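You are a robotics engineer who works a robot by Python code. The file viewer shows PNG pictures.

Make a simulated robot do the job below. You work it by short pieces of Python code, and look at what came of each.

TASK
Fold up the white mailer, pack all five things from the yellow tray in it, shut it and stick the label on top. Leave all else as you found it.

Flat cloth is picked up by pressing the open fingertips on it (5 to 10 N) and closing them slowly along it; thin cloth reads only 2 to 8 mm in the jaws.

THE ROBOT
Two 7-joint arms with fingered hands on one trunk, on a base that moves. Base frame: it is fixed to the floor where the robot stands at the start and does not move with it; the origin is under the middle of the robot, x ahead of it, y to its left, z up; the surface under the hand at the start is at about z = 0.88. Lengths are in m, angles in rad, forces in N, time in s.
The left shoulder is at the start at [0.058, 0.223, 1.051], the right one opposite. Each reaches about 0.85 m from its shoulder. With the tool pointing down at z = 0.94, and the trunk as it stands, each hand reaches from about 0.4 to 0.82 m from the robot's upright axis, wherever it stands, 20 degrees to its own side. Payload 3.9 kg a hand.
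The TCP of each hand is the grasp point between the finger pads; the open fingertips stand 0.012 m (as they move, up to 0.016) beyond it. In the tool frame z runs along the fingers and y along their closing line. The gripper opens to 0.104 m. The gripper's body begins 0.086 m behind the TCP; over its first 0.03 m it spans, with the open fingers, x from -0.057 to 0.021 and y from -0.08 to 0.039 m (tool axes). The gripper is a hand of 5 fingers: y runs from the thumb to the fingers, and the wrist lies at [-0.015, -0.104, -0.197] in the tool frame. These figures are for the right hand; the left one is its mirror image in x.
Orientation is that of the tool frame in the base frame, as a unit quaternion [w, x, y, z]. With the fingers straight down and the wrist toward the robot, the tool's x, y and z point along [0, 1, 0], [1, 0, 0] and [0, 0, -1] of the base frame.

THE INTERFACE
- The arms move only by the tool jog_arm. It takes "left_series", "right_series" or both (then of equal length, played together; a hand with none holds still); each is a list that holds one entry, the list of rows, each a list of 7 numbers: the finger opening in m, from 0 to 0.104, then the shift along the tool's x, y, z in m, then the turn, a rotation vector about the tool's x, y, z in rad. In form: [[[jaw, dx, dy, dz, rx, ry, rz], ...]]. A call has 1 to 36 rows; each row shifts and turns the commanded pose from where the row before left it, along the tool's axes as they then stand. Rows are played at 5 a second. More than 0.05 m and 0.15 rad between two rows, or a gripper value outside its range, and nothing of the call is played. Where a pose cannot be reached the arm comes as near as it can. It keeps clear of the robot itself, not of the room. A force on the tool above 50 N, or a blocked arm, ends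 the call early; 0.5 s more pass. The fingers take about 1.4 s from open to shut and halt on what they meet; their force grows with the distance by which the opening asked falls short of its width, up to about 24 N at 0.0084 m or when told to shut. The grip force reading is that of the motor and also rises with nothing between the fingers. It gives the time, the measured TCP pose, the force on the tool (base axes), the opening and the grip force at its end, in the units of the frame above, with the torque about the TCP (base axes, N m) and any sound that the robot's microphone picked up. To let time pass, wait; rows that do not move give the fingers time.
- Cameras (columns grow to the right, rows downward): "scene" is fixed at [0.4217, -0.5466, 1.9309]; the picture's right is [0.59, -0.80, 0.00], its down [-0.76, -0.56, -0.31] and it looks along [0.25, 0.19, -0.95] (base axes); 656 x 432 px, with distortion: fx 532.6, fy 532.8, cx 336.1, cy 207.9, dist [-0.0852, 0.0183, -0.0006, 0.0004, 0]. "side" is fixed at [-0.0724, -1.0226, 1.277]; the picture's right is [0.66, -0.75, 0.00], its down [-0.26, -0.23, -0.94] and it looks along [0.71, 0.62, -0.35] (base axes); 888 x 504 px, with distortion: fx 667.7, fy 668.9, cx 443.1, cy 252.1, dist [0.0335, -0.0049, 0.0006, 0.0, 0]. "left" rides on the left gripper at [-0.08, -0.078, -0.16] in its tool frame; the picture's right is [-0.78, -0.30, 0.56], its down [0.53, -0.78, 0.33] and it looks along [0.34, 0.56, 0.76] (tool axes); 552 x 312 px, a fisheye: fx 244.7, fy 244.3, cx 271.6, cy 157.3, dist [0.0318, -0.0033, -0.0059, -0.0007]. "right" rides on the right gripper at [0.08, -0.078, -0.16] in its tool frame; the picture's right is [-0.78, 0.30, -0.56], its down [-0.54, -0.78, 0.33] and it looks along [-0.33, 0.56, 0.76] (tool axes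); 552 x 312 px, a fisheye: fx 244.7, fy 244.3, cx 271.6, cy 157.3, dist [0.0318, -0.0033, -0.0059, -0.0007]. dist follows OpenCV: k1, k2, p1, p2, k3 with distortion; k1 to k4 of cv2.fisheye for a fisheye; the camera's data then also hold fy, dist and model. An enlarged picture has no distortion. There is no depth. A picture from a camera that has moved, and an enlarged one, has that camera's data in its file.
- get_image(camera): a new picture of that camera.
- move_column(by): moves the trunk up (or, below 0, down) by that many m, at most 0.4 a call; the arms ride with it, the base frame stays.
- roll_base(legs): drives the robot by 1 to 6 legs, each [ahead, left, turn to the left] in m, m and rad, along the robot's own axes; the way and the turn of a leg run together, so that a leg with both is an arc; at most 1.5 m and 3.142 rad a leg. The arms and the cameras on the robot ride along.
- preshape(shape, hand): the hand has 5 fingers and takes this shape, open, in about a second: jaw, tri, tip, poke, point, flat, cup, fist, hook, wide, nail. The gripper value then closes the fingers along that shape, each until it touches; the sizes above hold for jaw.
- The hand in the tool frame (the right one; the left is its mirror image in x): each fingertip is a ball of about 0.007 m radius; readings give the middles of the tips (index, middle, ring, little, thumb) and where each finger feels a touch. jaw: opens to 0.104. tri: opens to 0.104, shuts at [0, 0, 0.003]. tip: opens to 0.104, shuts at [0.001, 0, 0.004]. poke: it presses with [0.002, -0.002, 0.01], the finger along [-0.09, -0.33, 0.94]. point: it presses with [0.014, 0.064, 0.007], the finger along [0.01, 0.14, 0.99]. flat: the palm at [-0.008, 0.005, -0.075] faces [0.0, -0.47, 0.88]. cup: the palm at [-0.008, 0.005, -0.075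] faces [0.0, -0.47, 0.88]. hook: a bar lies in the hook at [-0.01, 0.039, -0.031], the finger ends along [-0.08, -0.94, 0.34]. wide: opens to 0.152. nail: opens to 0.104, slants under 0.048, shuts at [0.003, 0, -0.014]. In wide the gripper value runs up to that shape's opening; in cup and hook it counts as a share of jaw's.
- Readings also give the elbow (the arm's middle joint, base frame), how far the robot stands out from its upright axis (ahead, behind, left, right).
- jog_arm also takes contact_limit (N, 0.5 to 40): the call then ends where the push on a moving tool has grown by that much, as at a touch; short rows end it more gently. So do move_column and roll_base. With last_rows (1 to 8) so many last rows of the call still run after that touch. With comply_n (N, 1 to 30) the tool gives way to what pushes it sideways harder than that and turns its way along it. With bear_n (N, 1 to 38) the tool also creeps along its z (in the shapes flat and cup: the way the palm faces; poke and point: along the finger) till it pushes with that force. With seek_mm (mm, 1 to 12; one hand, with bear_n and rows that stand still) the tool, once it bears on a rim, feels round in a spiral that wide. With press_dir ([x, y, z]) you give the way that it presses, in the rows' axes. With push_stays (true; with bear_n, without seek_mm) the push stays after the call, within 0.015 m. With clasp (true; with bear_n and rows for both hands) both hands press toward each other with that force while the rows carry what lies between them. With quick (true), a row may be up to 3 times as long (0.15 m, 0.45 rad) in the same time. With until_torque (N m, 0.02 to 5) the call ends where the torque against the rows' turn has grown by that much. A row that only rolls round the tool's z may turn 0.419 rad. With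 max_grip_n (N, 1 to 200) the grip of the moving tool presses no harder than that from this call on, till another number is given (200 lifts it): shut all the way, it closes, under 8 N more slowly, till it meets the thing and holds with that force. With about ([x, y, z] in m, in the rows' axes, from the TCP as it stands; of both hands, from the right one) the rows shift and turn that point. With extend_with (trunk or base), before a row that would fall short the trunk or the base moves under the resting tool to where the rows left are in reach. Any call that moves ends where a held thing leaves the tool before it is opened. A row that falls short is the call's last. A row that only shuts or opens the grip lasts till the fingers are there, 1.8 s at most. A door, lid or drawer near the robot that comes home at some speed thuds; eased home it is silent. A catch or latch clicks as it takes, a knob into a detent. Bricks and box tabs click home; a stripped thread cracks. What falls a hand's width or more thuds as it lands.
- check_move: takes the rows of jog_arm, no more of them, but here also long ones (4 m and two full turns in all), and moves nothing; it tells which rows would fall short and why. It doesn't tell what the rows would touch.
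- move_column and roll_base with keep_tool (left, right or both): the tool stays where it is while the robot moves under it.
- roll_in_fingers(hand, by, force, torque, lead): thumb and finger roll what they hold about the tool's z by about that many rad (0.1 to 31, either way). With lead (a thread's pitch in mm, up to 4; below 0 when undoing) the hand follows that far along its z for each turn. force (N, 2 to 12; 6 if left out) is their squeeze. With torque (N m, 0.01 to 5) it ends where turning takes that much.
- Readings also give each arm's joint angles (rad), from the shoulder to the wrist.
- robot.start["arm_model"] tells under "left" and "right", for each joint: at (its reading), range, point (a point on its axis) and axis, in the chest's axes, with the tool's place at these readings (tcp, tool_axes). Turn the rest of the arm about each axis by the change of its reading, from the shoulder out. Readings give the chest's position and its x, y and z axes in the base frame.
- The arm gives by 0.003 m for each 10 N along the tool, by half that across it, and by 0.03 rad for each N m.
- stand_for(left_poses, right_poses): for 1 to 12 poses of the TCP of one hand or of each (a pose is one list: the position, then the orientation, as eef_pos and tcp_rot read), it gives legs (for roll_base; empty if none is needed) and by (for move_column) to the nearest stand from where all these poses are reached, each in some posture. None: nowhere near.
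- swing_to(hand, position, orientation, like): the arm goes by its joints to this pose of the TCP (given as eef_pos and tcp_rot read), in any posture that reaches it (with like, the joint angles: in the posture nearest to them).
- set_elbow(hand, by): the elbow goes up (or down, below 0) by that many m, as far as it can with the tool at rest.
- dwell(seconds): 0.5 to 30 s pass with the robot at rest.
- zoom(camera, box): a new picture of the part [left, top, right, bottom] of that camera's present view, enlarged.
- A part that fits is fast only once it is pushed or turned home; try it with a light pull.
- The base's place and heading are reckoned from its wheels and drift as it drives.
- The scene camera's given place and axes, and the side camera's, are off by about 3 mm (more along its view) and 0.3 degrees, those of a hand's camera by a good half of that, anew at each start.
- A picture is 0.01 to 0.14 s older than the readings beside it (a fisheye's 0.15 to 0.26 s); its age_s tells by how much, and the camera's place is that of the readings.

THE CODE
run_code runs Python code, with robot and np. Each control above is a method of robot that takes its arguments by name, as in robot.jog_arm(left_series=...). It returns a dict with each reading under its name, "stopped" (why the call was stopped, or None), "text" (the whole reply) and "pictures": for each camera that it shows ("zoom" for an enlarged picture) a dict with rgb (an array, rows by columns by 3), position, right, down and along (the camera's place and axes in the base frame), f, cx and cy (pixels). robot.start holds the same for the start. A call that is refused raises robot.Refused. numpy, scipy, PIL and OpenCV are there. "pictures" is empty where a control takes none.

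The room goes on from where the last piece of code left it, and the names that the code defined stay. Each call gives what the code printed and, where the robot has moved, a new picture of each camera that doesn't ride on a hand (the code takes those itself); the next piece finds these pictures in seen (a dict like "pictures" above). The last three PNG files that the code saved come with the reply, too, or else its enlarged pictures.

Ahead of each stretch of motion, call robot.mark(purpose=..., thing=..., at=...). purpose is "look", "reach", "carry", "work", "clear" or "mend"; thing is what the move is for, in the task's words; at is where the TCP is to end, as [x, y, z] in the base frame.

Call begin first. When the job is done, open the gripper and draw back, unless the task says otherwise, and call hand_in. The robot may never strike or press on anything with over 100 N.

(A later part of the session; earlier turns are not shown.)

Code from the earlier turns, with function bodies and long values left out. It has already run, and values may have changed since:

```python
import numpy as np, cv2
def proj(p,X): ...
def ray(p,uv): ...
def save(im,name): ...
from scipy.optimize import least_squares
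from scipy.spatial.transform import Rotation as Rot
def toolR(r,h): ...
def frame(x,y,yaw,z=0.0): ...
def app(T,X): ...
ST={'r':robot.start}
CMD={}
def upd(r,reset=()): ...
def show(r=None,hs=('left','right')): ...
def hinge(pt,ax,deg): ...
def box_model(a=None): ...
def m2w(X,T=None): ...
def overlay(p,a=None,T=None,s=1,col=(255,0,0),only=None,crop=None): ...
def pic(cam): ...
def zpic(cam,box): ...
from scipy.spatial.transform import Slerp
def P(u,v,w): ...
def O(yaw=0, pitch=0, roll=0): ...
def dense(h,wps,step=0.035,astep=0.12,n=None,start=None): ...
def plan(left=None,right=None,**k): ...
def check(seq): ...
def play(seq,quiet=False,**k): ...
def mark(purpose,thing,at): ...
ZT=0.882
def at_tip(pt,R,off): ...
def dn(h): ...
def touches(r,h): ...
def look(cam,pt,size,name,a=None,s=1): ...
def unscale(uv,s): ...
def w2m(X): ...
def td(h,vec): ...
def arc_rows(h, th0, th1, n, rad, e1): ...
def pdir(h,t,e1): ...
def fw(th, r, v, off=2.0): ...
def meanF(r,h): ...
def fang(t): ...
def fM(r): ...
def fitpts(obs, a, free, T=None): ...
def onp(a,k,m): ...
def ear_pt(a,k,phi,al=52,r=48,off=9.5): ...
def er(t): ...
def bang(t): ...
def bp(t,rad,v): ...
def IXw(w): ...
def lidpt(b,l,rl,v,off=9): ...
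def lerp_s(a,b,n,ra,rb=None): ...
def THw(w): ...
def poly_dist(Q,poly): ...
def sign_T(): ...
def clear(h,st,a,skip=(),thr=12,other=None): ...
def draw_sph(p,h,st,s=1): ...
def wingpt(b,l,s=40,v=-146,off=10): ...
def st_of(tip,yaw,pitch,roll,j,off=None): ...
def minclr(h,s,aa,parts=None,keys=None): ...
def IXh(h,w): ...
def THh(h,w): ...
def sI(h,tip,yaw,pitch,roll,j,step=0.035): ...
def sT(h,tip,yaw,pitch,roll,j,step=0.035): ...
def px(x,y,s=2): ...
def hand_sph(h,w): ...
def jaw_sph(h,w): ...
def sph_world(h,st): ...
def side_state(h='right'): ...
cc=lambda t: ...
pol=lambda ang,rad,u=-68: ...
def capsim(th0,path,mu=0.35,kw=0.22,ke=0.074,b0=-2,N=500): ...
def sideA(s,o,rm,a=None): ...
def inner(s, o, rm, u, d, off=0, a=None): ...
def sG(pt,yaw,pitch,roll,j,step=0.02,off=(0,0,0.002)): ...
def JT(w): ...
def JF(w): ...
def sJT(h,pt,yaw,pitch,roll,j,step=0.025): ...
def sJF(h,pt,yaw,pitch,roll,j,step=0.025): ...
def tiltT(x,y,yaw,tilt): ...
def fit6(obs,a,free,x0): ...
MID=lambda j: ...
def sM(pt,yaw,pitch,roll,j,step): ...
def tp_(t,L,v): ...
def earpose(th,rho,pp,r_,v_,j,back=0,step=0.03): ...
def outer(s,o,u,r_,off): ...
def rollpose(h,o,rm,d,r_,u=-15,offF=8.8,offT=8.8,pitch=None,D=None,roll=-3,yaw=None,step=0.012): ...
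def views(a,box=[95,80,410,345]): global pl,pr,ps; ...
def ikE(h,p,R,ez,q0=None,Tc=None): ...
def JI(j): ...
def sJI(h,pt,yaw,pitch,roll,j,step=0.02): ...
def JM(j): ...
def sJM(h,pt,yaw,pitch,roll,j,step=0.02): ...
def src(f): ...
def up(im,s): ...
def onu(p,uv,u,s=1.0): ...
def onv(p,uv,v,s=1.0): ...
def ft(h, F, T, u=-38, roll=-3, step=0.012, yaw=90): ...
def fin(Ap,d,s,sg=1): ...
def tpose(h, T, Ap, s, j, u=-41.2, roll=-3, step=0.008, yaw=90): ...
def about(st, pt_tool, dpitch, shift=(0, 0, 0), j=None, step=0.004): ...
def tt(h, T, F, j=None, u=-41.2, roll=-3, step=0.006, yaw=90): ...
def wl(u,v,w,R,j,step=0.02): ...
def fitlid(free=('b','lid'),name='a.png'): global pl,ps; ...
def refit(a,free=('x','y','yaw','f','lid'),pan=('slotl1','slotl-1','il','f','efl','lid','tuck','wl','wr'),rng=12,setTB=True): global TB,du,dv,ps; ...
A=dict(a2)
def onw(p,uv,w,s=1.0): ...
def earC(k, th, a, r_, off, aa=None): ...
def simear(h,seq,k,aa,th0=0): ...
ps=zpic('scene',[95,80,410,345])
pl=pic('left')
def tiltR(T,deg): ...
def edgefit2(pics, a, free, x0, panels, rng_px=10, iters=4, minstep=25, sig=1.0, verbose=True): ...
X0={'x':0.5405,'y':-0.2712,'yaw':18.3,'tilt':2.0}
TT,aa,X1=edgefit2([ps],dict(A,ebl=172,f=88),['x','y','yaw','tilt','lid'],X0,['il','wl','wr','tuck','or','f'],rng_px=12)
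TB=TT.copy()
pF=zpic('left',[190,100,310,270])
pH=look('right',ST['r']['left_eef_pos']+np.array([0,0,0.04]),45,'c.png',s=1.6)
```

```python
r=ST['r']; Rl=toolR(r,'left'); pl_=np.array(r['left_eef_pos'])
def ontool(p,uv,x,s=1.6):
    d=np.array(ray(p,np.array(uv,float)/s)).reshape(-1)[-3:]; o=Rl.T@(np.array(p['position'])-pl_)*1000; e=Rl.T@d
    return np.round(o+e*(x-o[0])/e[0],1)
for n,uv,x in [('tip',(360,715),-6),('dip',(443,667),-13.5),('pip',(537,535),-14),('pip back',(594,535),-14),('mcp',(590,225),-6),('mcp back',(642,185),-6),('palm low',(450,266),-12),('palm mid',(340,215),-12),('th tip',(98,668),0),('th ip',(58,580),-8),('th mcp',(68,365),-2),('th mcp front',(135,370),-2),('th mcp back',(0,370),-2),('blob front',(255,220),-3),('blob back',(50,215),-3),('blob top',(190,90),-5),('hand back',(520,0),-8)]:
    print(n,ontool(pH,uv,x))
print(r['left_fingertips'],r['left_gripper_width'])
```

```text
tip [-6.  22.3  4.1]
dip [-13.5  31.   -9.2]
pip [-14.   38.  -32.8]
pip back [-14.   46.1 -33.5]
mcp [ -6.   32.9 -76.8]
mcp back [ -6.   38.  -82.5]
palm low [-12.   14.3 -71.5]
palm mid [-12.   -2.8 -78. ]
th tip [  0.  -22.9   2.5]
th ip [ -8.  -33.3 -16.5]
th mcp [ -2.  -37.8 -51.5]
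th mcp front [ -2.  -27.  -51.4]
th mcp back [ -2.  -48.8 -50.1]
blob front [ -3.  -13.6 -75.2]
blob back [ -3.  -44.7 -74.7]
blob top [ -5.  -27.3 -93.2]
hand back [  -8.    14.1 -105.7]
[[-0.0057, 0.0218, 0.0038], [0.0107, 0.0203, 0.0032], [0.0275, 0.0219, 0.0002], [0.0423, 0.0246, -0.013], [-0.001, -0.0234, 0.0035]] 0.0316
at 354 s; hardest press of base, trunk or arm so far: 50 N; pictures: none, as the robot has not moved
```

```python
def jaw_sph(h,w):
    S={}
    S['wrist']=[[-15,-104,-197,50],[-15,-72,-152,39],[-13,-52,-132,35]]
    S['palm']=sum([lerp_s((x,-38,-120),(x,18,-89),4,19) for x in (3,-17,-37)],[])
    S['cam']=[[84,-86,-171,24]]+lerp_s((25,-75,-158),(70,-82,-168),3,10)
    I=lambda a:np.interp(w,[0,0.03,0.104],a)
    y=w*500+7.5; m=np.array([3,I([-29,-38,-54]),I([-49,-51,-55])]); t=np.array([0,-y,3]); ip=t+[1,I([-12,-10,-5]),I([-18,-19,-21])]
    S['thumb']=lerp_s(t,ip,4,7.3,8.5)+lerp_s(ip,m,4,8.5,11)
    b2=np.array([4,I([-26,-29,-38]),-80]); S['blob']=[list(m)+[12],list(m*0.5+b2*0.5)+[16],list(b2)+[16],[5,-36,-98,17]]
    S['fing']=[]
    for x,z,yy,ex in ((6,3.5,0,0),(-11,3.5,0,4),(-27.5,0,0.5,1.5),(-42.5,I([-12,-13,-19]),1,-1)):
        t=np.array([x,y+yy,z]); dip=t+[0,I([11,9,2])+ex,I([-10,-13,-16])+ex*0.7]; pip=np.array([x,I([30,38,57])+ex+min(z,0)*0.3,I([-29,-33,-38])+ex*0.7+min(z,0)*0.6])
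        S['fing']+=lerp_s(t,dip,3,7.3,7.6)+lerp_s(dip,pip,4,7.6,8.2)+lerp_s(pip,(x*0.9+1,29,-76),5,8.2,9.5)
    S={k:np.array(v,float)/1000 for k,v in S.items()}
    if h=='left':
        for v in S.values(): v[:,0]*=-1
    return S
def pdist(h,s,k,a):
    S=np.vstack(list(sph_world(h,s).values())); H,poly=box_model(a)[k]
    return (poly_dist(app(np.linalg.inv(H),w2m(S[:,:3])),poly)-S[:,3]*1000).min()
def eartouch(k,th,a_,r_,ypr,j,gap=0,step=0.018):
    aa=dict(A); aa[k]=th
    for off in np.arange(45,5,-0.5):
        w=sJI('left',earC(k,th,a_,r_,off),*ypr,j,step)
        if pdist('left',w,k,aa)<=gap: break
    return w
upd(ST['r'],['left']); CMD['left'][2]=0.03
print(minclr('left',CMD['left'],A))
Wl=[sJI('left',P(55,65,82),0,22,-10,0.03,0.02),sJI('left',P(72,65,126),0,20,-10,0.03,0.022),sJI('left',P(92,65,152),0,20,-10,0.03,0.012)]
A['ebl']=88
We=[eartouch('efl',0,56,46,(-50,0,-12),0.0,gap=6),eartouch('efl',30,54,46,(-46,0,-12),0.0),eartouch('efl',60,56,46,(-38,0,-12),0.0),eartouch('efl',90,56,45,(-30,0,-12),0.0),eartouch('efl',120,56,45,(-22,0,-12),0.0),eartouch('efl',150,58,47,(-16,-4,-12),0.0),eartouch('efl',171,60,50,(-12,-6,-12),0.0,step=0.01)]
e0=w2m(We[0][0]); print(e0)
Wm=[sJI('left',P(40,95,138),-10,14,-12,0.02,0.035),[P(e0[0]+25,e0[1]-8,108),O(-42,3,-12),0.0,0.04],[P(e0[0]-3,e0[1],82),We[0][1],0.0,0.025]]
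seq=plan(left=Wl+Wm+We); c=check(seq)
aa=dict(A,lid=5)
f2=dense('left',[w[:3]+[0.008] for w in Wm+We],astep=0.06,start=Wl[-1][:3])
for i,o in enumerate(simear('left',f2,'efl',aa)):
    if i%4==0 or o[1]: print(i,o)
print(o)
for w in Wl: print([ (l,round(pdist('left',w,'lid',dict(A,lid=l)))) for l in (17,10,0,-10,-14)])
```

```text
{'f': 14, 'efl': 17, 'b': 6, 'lid': 13, 'ebl': 1, 'wl': 18, 'base': 7, 'ol': 30}
[-127.60384134  188.03568723   44.58847335]
30 rows; every row is in reach
left fingertips at the last pose, as now bent (base frame): [[0.494, -0.219, 0.938], [0.49, -0.203, 0.936], [0.491, -0.186, 0.936], [0.493, -0.169, 0.945], [0.449, -0.218, 0.943]]
0 (0, {'lid': -9, 'wl': -9})
1 (0, {'lid': -8, 'wl': -6})
2 (0, {'lid': -7, 'wl': -6})
3 (0, {'lid': -1, 'wl': -1})
4 (0, {'lid': 5, 'wl': 5})
8 (0, {})
12 (0, {})
16 (0, {})
20 (0, {})
24 (0, {})
28 (0, {})
32 (0, {})
36 (14, {})
40 (33, {})
44 (53, {})
48 (74, {})
51 (93, {'ebl': 6})
52 (98, {'ebl': 0})
53 (105, {'ebl': -4})
54 (113, {'ebl': -2})
55 (120, {'ebl': -4})
56 (128, {'ebl': -4})
57 (143, {'ebl': 1})
58 (154, {'ebl': 5})
60 (172, {'f': 5})
(172, {'f': 5})
[(17, 6), (10, 12), (0, 15), (-10, 17), (-14, 18)]
[(17, -10), (10, -9), (0, 1), (-10, 11), (-14, 15)]
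[(17, -16), (10, -11), (0, -9), (-10, -2), (-14, 4)]
at 354 s; hardest press of base, trunk or arm so far: 50 N; pictures: scene, side
```

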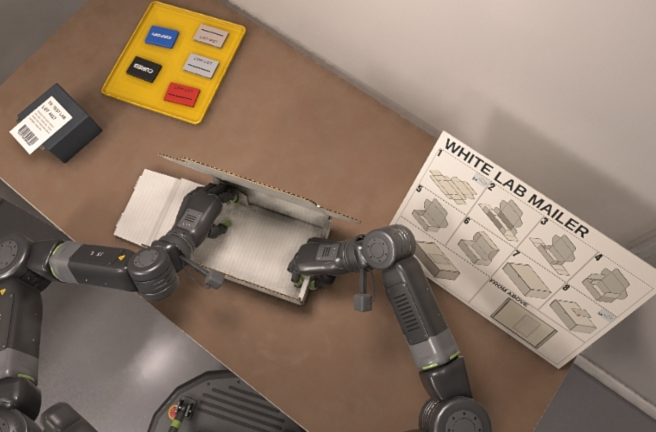

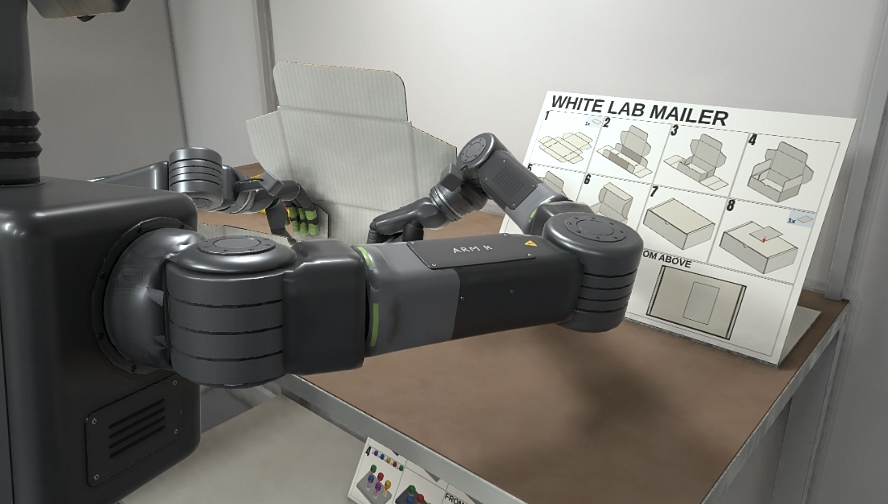

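```python
Wl=[sJI('left',P(55,62,82),0,22,-10,0.03,0.022),sJI('left',P(72,52,126),0,20,-10,0.03,0.024),sJI('left',P(95,48,152),0,20,-10,0.03,0.012)]
Wm=[sJI('left',P(40,85,138),-10,14,-12,0.02,0.03),[P(e0[0]+25,e0[1]-8,108),O(-42,3,-12),0.0,0.04],[P(e0[0]-3,e0[1],82),We[0][1],0.0,0.025]]
seq=plan(left=Wl); mark('work','lid of the mailer',Wl[-1][0]); seq['left']+=[seq['left'][-1]]
r=play(seq); print(touches(r,'left'),TB[:3,:3].T@r['left_contact_force'])
seq=plan(left=Wm+[We[0]]); mark('reach','front left ear of the mailer',We[0][0])
r=play(seq); print(touches(r,'left'))
ps=zpic('scene',[95,80,410,345])
for l0 in (-8,2,12):
    TT,aa,X2=edgefit2([ps],dict(A,lid=l0),['x','y','yaw','tilt','lid'],X1,['il','wl','wr','tuck','or','f','slotl1'],rng_px=14)
save(cv2.resize(ps['rgb'],None,fx=2,fy=2,interpolation=cv2.INTER_CUBIC),'a.png'); pr=pic('right'); save(overlay(pr,aa,T=TT,s=2),'b.png')
```

```text
t 355.6 stopped None
  | left joints allow a turn about the tool's z of: [2.793, -2.269]
  | hardest press of base, trunk or arm so far: 50 N
  | stops so far: 1
left uvz [  75.1   54.  1028.9] F [-2.1  0.1  0.9] w 0.0322 gf 0.0 jaw q [ 1.65  0.4  -1.05  1.81  0.71 -1.57  1.14] cmd-meas [-1.5  0.5 -0.7] 0.6
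    idx [  96.6   47.6 1033.7] mid [  97.8   64.1 1031.3] thumb [  54.2   52.5 1018. ] {'left_touch': [None, [0.0117, 0.0419, -0.0017], None, None, None]}
{'mid': [114.8, 65.6, 160.6]} [-2.05839506  0.14354661  0.89577015]
t 358.9 stopped None
  | left joints allow a turn about the tool's z of: [3.142, -3.142]
  | hardest press of base, trunk or arm so far: 50 N
  | stops so far: 1
left uvz [-126.8  188.4  928.9] F [-0.5  1.2  1.1] w 0.0002 gf 24.1 jaw q [ 1.28  1.04 -0.72  2.17  1.7  -1.43  0.23] cmd-meas [-0.8 -0.3 -2.3] 0.3
    idx [-128.9  178.   926.8] mid [-116.7  192.8  924.1] thumb [-125.   187.5  927.3] {'left_touch': [None, None, [0.0331, 0.0356, -0.0282], None, None]}
{'ring': [-74.5, 185.8, 67.3]}
{'x': 0.5414, 'y': -0.2708, 'yaw': 17.2086, 'tilt': 2.0827, 'lid': -3.4965} n 234 inl 185 med 0.53
{'x': 0.5414, 'y': -0.2708, 'yaw': 17.2021, 'tilt': 2.0778, 'lid': -3.499} n 235 inl 183 med 0.51
{'x': 0.5397, 'y': -0.27, 'yaw': 16.5656, 'tilt': 1.5882, 'lid': 15.7414} n 132 inl 90 med 0.83
at 359 s; hardest press of base, trunk or arm so far: 50 N; pictures: scene, side, a.png, b.png
```

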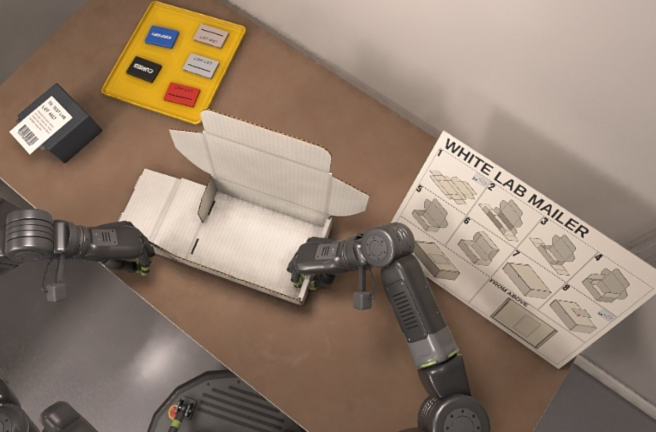

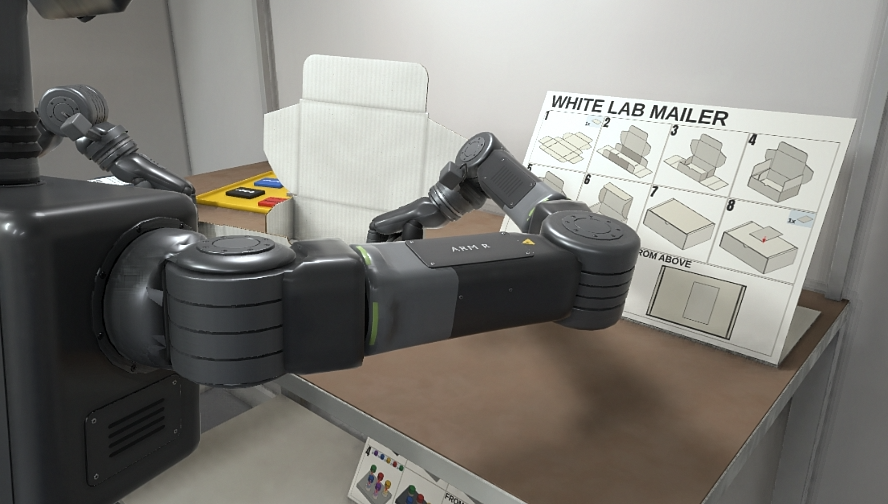

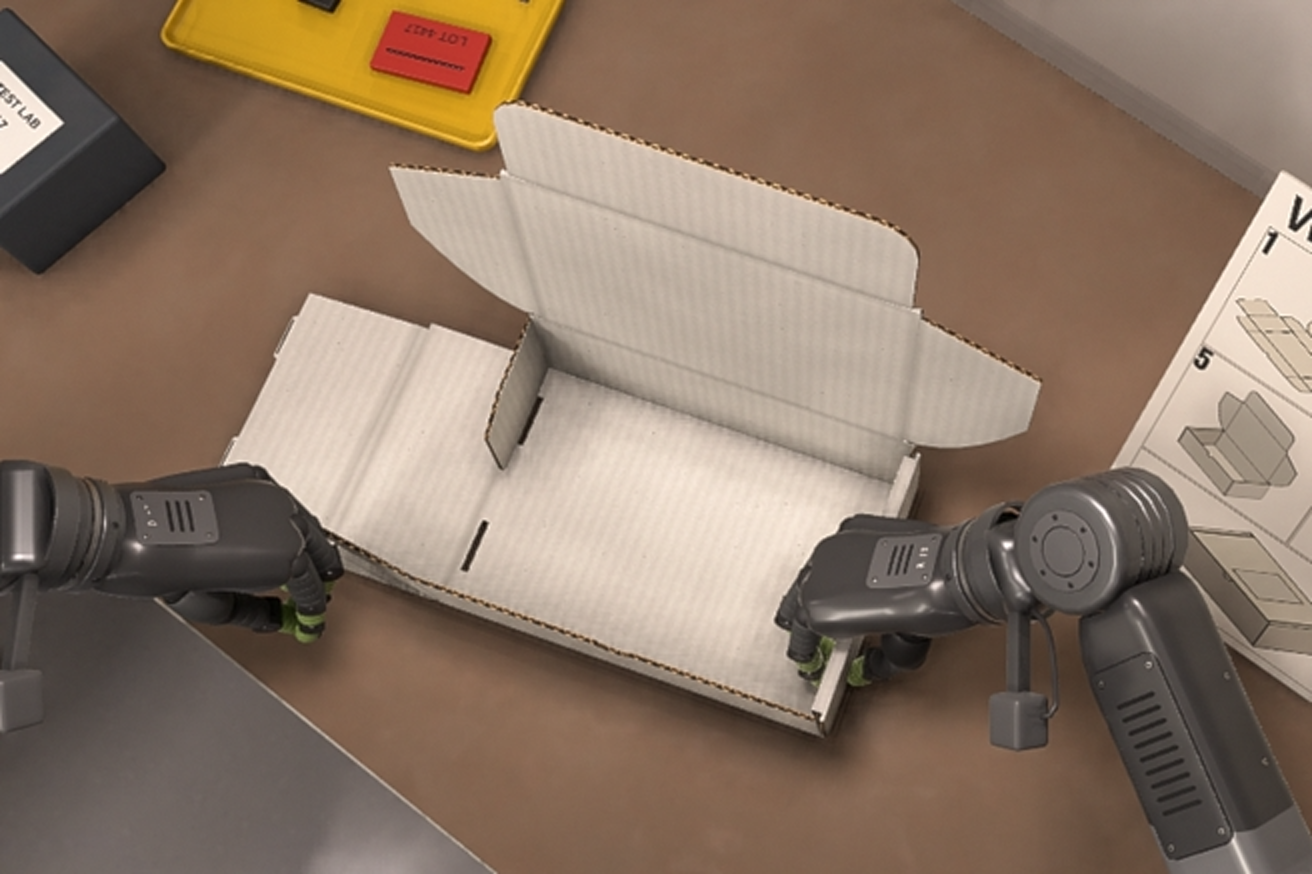

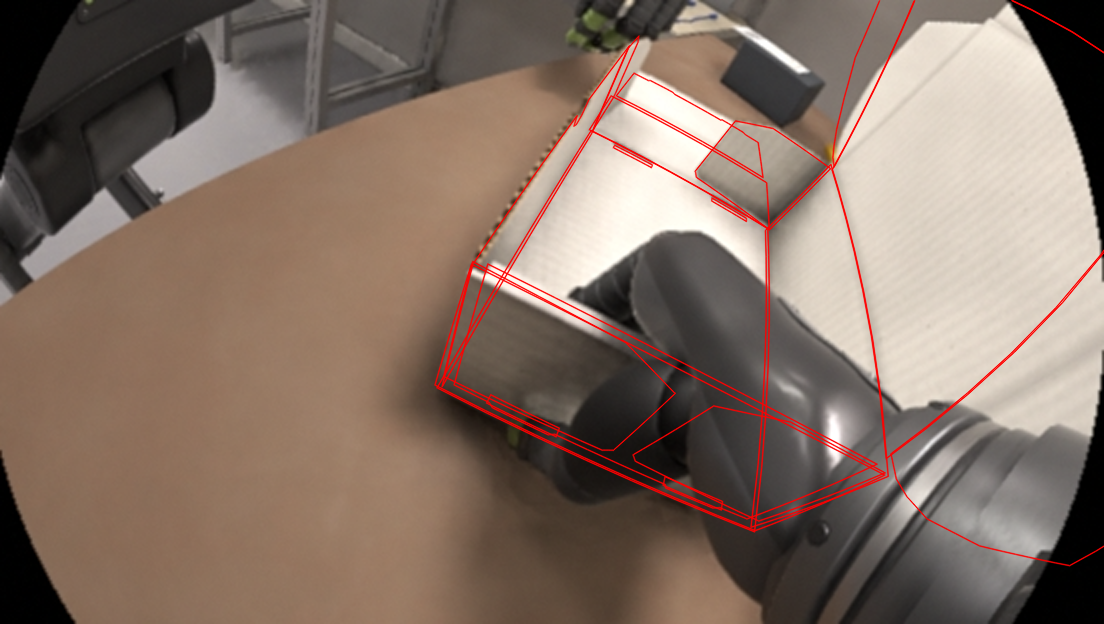

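```python
TT,aa,X1=edgefit2([ps],dict(A,lid=-3),['x','y','yaw','tilt','lid','ebl'],X1,['il','wl','wr','tuck','or','f','slotl1','ebl'],rng_px=10)
TB=TT.copy(); du,dv=TB[:3,0].copy(),TB[:3,1].copy(); A.update(aa); A['f']=88
upd(ST['r'],['left']); CMD['left'][2]=0.0
We=[eartouch('efl',35,54,46,(-46,0,-12),0.0),eartouch('efl',60,56,46,(-38,0,-12),0.0),eartouch('efl',90,54,45,(-28,0,-12),0.0),eartouch('efl',120,54,45,(-20,0,-12),0.0),eartouch('efl',150,58,47,(-16,-4,-12),0.0),eartouch('efl',170,60,50,(-12,-6,-12),0.0,step=0.008)]
seq=plan(left=We); c=check(seq); assert 'every row' in c['text']
mark('work','front left ear of the mailer',We[-1][0]); seq['left']+=[seq['left'][-1]]*2
r=play(seq); print(touches(r,'left'),TB[:3,:3].T@r['right_mean force'],TB[:3,:3].T@r['left_mean force'])
ps=zpic('scene',[95,80,410,345]); TT,aa,X2=edgefit2([ps],A,['x','y','yaw','tilt','lid'],X1,['il','wl','wr','tuck','or','slotl1'],rng_px=14)
aa['efl']=170; save(overlay(ps,aa,T=TT,s=2),'a.png'); pH=look('right',P(-70,80,50),45,'c.png',s=1.6)
```

```text
{'x': 0.5415, 'y': -0.2708, 'yaw': 17.2093, 'tilt': 2.1028, 'lid': -3.4644, 'ebl': 89.7461} n 231 inl 194 med 0.32
13 rows; every row is in reach
left fingertips at the last pose, as now bent (base frame): [[0.478, -0.222, 0.938], [0.473, -0.205, 0.936], [0.471, -0.187, 0.936], [0.473, -0.171, 0.945], [0.472, -0.214, 0.94]]
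t 362.6 stopped None
  | left joints allow a turn about the tool's z of: [3.491, -2.618]
  | hardest press of base, trunk or arm so far: 50 N
  | stops so far: 1
left uvz [-50.1  75.8 933.3] F [ 0.7 -0.7 -0.4] w 0.0002 gf 24.1 jaw q [ 1.5   0.55 -0.98  2.03  1.15 -1.7   1.11] cmd-meas [0.1 0.3 0.9] 0.4
    idx [-44.7  69.5 928.8] mid [-44.6  86.9 927.5] thumb [-48.   76.8 931.2] {'left_touch': [None, None, None, None, [-0.0038, -0.0195, -0.0249]]}
{'th': [-66.3, 80.9, 78.3]} [ 2.76406611  3.94505657 26.35298972] [0.81135207 0.22294476 0.08187456]
{'x': 0.5427, 'y': -0.2711, 'yaw': 17.4271, 'tilt': 3.5934, 'lid': -3.0363} n 188 inl 173 med 0.41
at 363 s; hardest press of base, trunk or arm so far: 50 N; pictures: scene, side, a.png, c.png
```

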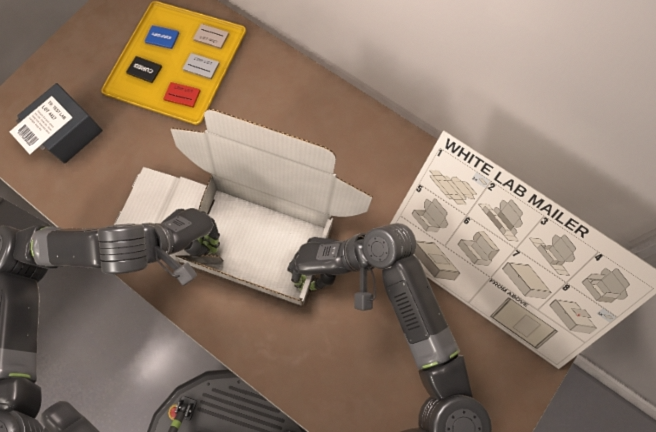

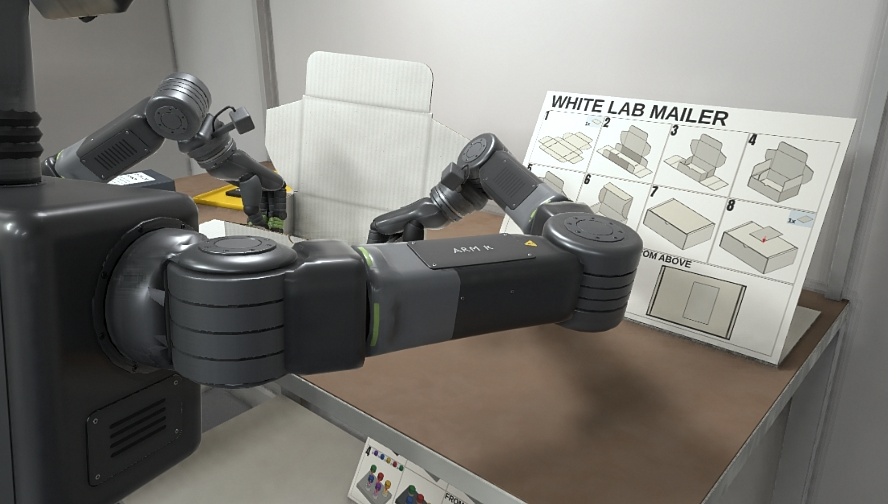

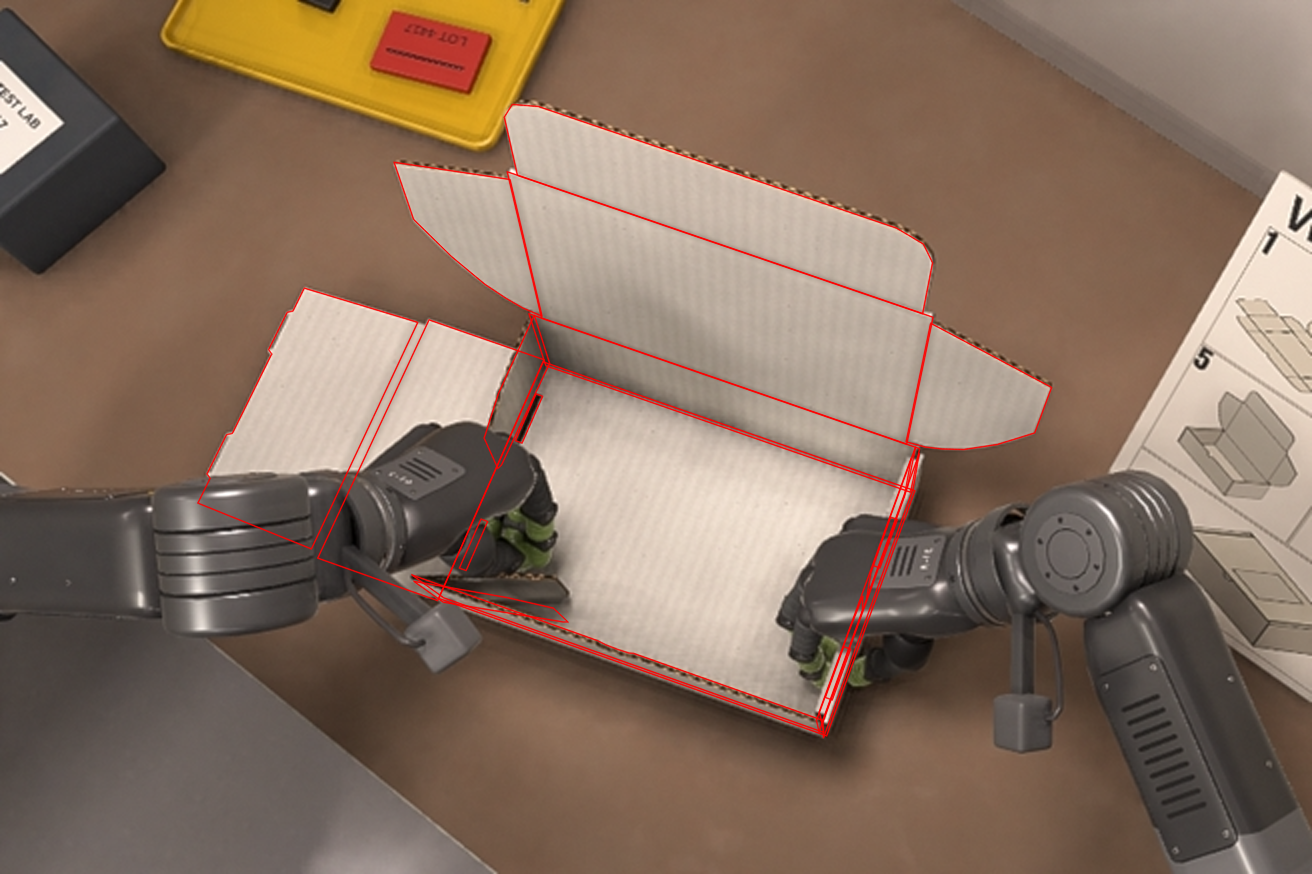

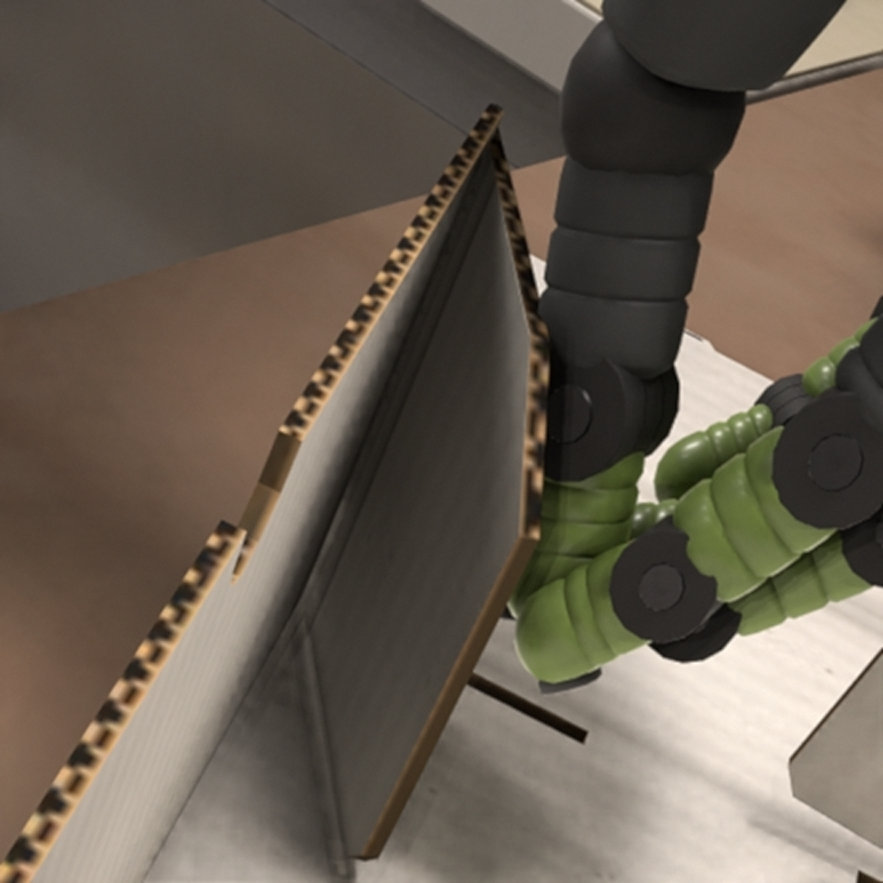

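```python
X1=dict(X2); A.update(aa); TB0=frame(X1['x'],X1['y'],np.radians(X1['yaw'])); TBt=tiltR(TB0,X1['tilt'])
def setTB(T):
    global TB,du,dv
    TB=T.copy(); du,dv=TB[:3,0].copy(),TB[:3,1].copy()
setTB(TB0)
def flapC(o,rm,d,u=-28,off=8.6,rr=None):
    aa=dict(A); aa['ol']=o; aa['rl']=min(rm/2,14) if rr is None else rr; aa['il']=rm-aa['rl']
    return onp(aa,'il',(u,211+d,-1.5-off)),aa
A['efl']=88; A['ebl']=89
Ra,Rb=O(-10,0,-60),O(-90,38,3)
sl=Slerp([0,1],Rot.from_matrix([Ra,Rb]))
def sI_R(pt,R,j,step=0.02): return [at_tip(pt,R,JI(j)*[-1,1,1]),R,j,step]
path=[]
for o,rm,t,j_,d in ((28,0,0,0.03,56),(45,0,0.15,0.03,56),(62,0,0.45,0.04,56),(78,0,0.78,0.05,57),(91,0,1,0.06,58),(91,25,1,0.06,58),(91,50,1,0.06,58),(91,70,1,0.06,57)):
    c,aa_=flapC(o,rm,d); w=sI_R(c,sl(t).as_matrix(),j_); path.append((w,aa_))
    S=sph_world('left',w); low=min((v[:,2]-v[:,3]).min() for v in S.values())-ZT
    print(o,rm,np.round(w2m(c)),'th',np.round(w2m(w[0]+w[1]@JT(j_))),'low',round(low*1000),[c_ for c_ in clear('left',w,aa_,thr=7)])
    q,e,el=ikE('left',w[0],w[1],1.0); print('    ',np.round(q,2),round(e,4),np.round(el,3))
print([ (k,v['range']) for k,v in enumerate(robot.start['arm_model']['left']['joints'])] if 'joints' in robot.start['arm_model']['left'] else robot.start['arm_model']['left'])
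```

```text
28 0 [-28. 255.  57.] th [-71. 265.  52.] low 16 [('fing', 'il', -2)]
     [ 0.91  1.35 -0.72  1.86  2.3  -0.79  0.25] 0.0 [-0.012  0.137  1.   ]
45 0 [-28. 232.  92.] th [-68. 248.  80.] low 55 [('fing', 'il', -1)]
     [ 1.06  1.31 -0.79  1.85  2.33 -0.82  0.09] 0.0 [0.008 0.139 1.   ]
62 0 [-28. 200. 119.] th [-63. 232.  91.] low 84 [('fing', 'il', -2)]
     [ 1.24  1.21 -0.91  1.78  2.46 -0.9  -0.38] 0.0 [0.043 0.139 1.   ]
78 0 [-28. 164. 136.] th [-42. 212.  95.] low 87 [('fing', 'il', -1)]
     [ 1.37  1.07 -0.98  1.67  2.52 -1.04 -0.84] 0.0 [0.093 0.133 1.   ]
91 0 [-28. 132. 142.] th [-22. 191.  96.] low 89 [('fing', 'il', -1)]
     [ 1.43  0.95 -0.99  1.6   2.48 -1.14 -1.1 ] 0.0 [0.132 0.122 1.   ]
91 25 [-28. 105. 139.] th [-22. 164.  94.] low 86 [('fing', 'il', -1)]
     [ 1.44  0.91 -1.02  1.63  2.46 -1.07 -1.07] 0.0 [0.144 0.118 1.   ]
91 50 [-28.  83. 126.] th [-22. 142.  81.] low 74 [('fing', 'il', -1)]
     [ 1.46  0.89 -1.09  1.66  2.46 -1.   -1.08] 0.0 [0.152 0.115 1.   ]
91 70 [-28.  72. 110.] th [-22. 131.  64.] low 57 [('thumb', 'efl', -3), ('thumb', 'ol', -3), ('fing', 'il', -1)]
     [ 1.46  0.88 -1.15  1.67  2.48 -0.95 -1.12] 0.0 [0.154 0.114 1.   ]
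{'at': [1.99666, 0.15376, -1.12312, 1.56992, 1.16117, -1.92615, 1.25542], 'range': [[-1.15192, 2.96706], [-0.40143, 2.56563], [-2.56563, 2.56563], [0.03491, 2.51327], [-2.86234, 2.86234], [-2.00713, 2.00713], [-3.00197, 3.00197]], 'point': [[0.0386, 0.1558, 0.0001], [0.0386, 0.2253, 0.0], [0.127, 0.2404, 0.0402], [0.3322, 0.2578, 0.1431], [0.345, 0.1748, 0.1951], [0.334, -0.0082, 0.2883], [0.3741, -0.0083, 0.2506]], 'axis': [[-0.0004, -1.0, 0.0021], [-0.4143, 0.002, 0.9101], [-0.8995, -0.1536, -0.4091], [0.4336, -0.4296, -0.7921], [0.0533, 0.8897, -0.4533], [-0.6523, -0.3127, -0.6904], [-0.7274, 0.0022, 0.6863]], 'slides': [False, False, False, False, False, False, False], 'tcp': [0.4701, -0.0238, 0.1115], 'tool_axes': [[-0.0003, 1.0, -0.0035], [0.9858, 0.0008, 0.1679], [0.1679, -0.0034, -0.9858]]}
at 363 s; hardest press of base, trunk or arm so far: 50 N; pictures: none, as the robot has not moved
```

```python
upd(ST['r'],['left']); CMD['left'][2]=0.0
w=[CMD['left'][0]-0.0075*du-0.001*dv,CMD['left'][1],0.0,0.004]
seq=plan(left=[w]); seq['left']+=[seq['left'][-1]]
mark('work','front left ear of the mailer',w[0]); r=play(seq); print(touches(r,'left'))
pE=zpic('scene',[160,210,260,285]); save(pE['rgb'],'c.png')
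st=CMD['left']; p=w2m(st[0])
WL=[[P(p[0]+6,p[1]+2,118),st[1],0.012,0.03],sI_R(P(-45,200,150),O(-12,-2,-36),0.03,0.04),sI_R(P(-32,300,118),O(-10,0,-56),0.03,0.04),sI_R(P(-28,312,56),Ra,0.03,0.025)]
sL=plan(left=WL)['left']; n=len(sL)
upd(r,['right']); CMD['right'][2]=0.0
st=CMD['right']; sR=[]
for i in range(n):
    t=np.clip((i+1-4)/(n-5),0,1); H=TB0@hinge((0,-0.127,ZT-0.0025),(1,0,0),7.6*t)@np.linalg.inv(TB0)
    sR.append([app(H,st[0]),H[:3,:3]@st[1],0.0])
seq={'left':sL,'right':sR}; c=check(seq)
for i,s in enumerate(sL):
    t=np.clip((i+1-4)/(n-5),0,1); setTB(tiltR(TB0,X1['tilt']+7.6*t)); print(i,{k:x for k,x in minclr('left',s,A).items() if x<15},end=' ')
print(minclr('right',sR[-1],A)); setTB(TB0)
print(ikE('right',sR[-1][0],sR[-1][1],1.0))
```

```text
t 363.3 stopped None
  | left joints allow a turn about the tool's z of: [3.665, -2.618]
  | hardest press of base, trunk or arm so far: 50 N
  | stops so far: 1
left uvz [-57.4  74.1 941.6] F [0.7 0.3 0.2] w 0.0002 gf 24.1 jaw q [ 1.5   0.55 -0.98  2.06  1.15 -1.72  1.13] cmd-meas [-1.1 -0.5 -0.9] 0.0
    idx [-51.9  67.9 936.9] mid [-51.8  85.4 936.2] thumb [-55.2  75.2 939.6] {'left_touch': [None, None, None, None, [-0.0025, -0.0203, -0.0233]]}
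{'th': [-74.2, 79.4, 85.1]}
12 rows; every row is in reach
left fingertips at the last pose, as now bent (base frame): [[0.407, 0.017, 0.937], [0.401, 0.025, 0.924], [0.4, 0.035, 0.911], [0.401, 0.053, 0.905], [0.401, 0.021, 0.933]]
right fingertips at the last pose, as now bent (base frame): [[0.521, -0.4, 0.885], [0.536, -0.395, 0.881], [0.551, -0.389, 0.877], [0.569, -0.384, 0.881], [0.534, -0.415, 0.879]]
0 {'f': 9, 'efl': 0} 1 {} 2 {} 3 {} 4 {} 5 {} 6 {} 7 {} 8 {} 9 {} 10 {} 11 {} {'efr': -4, 'ebr': 6, 'wr': 33, 'or': -7, 'ir': -2, 'SIGN': 63, 'f': 18, 'b': 51, 'lid': 51, 'base': 0}
(array([ 1.46970866,  0.83138662, -1.18761819,  1.49000595,  2.30316984,
       -1.43765448, -0.89845143]), np.float64(7.663992661119978e-10), array([ 0.46527825, -0.74882776,  1.        ]))
at 363 s; hardest press of base, trunk or arm so far: 50 N; pictures: scene, side, c.png
```

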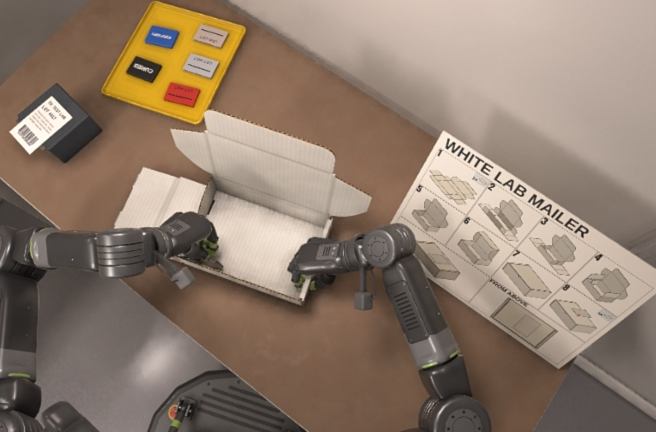

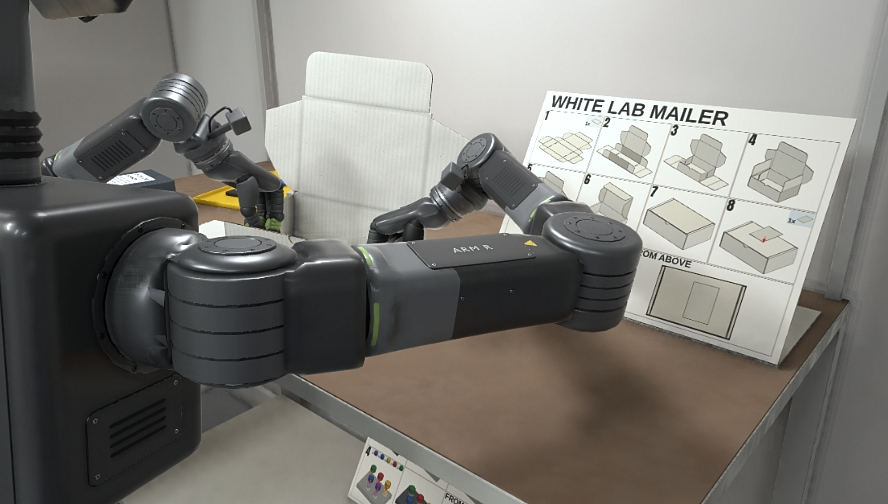

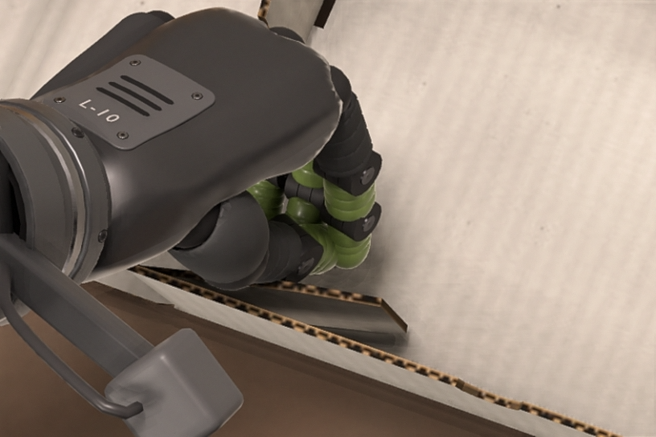

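```python
mark('reach','left side flap of the mailer',sL[-1][0])
seq['left']+=[sL[-1]]*2; seq['right']+=[sR[-1]]*2
r=play(seq); print(TB[:3,:3].T@r['right_mean force'],r['right_elbow'],r['left_elbow'])
ps=zpic('scene',[95,80,410,345]); pl=pic('left'); pr=pic('right')
best=None
for t0 in (8,11,14):
    TT,aa,X2=edgefit2([ps],A,['x','y','yaw','tilt','lid'],dict(X1,tilt=t0),['wl','wr','tuck','or','f','slotl1','slotl-1'],rng_px=16)
TT,aa,X2=edgefit2([ps],A,['x','y','yaw','tilt','lid'],dict(X1,tilt=11),['wl','wr','tuck','or','f','slotl1','slotl-1'],rng_px=16)
save(overlay(ps,aa,T=TT,s=2),'a.png'); save(np.vstack([overlay(pl,aa,T=TT,s=2),overlay(pr,aa,T=TT,s=2)]),'b.png')
```

```text
t 366.3 stopped None
  | left joints allow a turn about the tool's z of: [1.745, -2.618]
  | right joints allow a turn about the tool's z of: [4.189, -1.222]
  | hardest press of base, trunk or arm so far: 50 N
  | stops so far: 1
left uvz [-49.8 321.1 936.6] F [ 0.5 -0.7  0.3] w 0.028 gf 0.1 jaw q [ 0.51  1.22 -0.14  1.71  2.18 -1.08  0.24] cmd-meas [ 1.1  0.3 -2.3] 0.3
    idx [-29.8 311.3 939.5] mid [-28.2 319.5 924.5] thumb [-72.5 322.8 934.4] {}
right uvz [ -48.2 -123.2  897.9] F [ 3.2  2.5 26.2] w 0.0065 gf 23.8 jaw q [ 1.54  0.85 -1.3   1.5   2.36 -1.38 -0.92] cmd-meas [ 0.3 -0.9  0.8] 0.8
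    idx [ -54.1 -114.   898. ] mid [ -39.5 -112.8  895.7] thumb [ -45.4 -131.9  892.5] {'right_touch': [[0.0053, 0.0043, 0.0025], [-0.0108, 0.0035, 0.0026], [-0.0297, 0.0057, 0.0047], [-0.0428, 0.0026, -0.0131], [-0.0045, -0.005, 0.0027]]}
[ 4.71529881  1.99958923 25.2       ] [0.4677, -0.76, 1.0165] [-0.0138, 0.1233, 0.9527]
{'x': 0.5395, 'y': -0.2717, 'yaw': 17.5088, 'tilt': 12.4916, 'lid': -3.7906} n 237 inl 181 med 0.76
{'x': 0.5394, 'y': -0.2717, 'yaw': 17.5018, 'tilt': 12.4855, 'lid': -3.8008} n 237 inl 180 med 0.73
{'x': 0.5394, 'y': -0.2717, 'yaw': 17.4903, 'tilt': 12.4816, 'lid': -3.8041} n 236 inl 183 med 0.78
{'x': 0.5394, 'y': -0.2717, 'yaw': 17.5018, 'tilt': 12.4855, 'lid': -3.8008} n 237 inl 180 med 0.73
at 366 s; hardest press of base, trunk or arm so far: 50 N; pictures: scene, side, a.png, b.png
```

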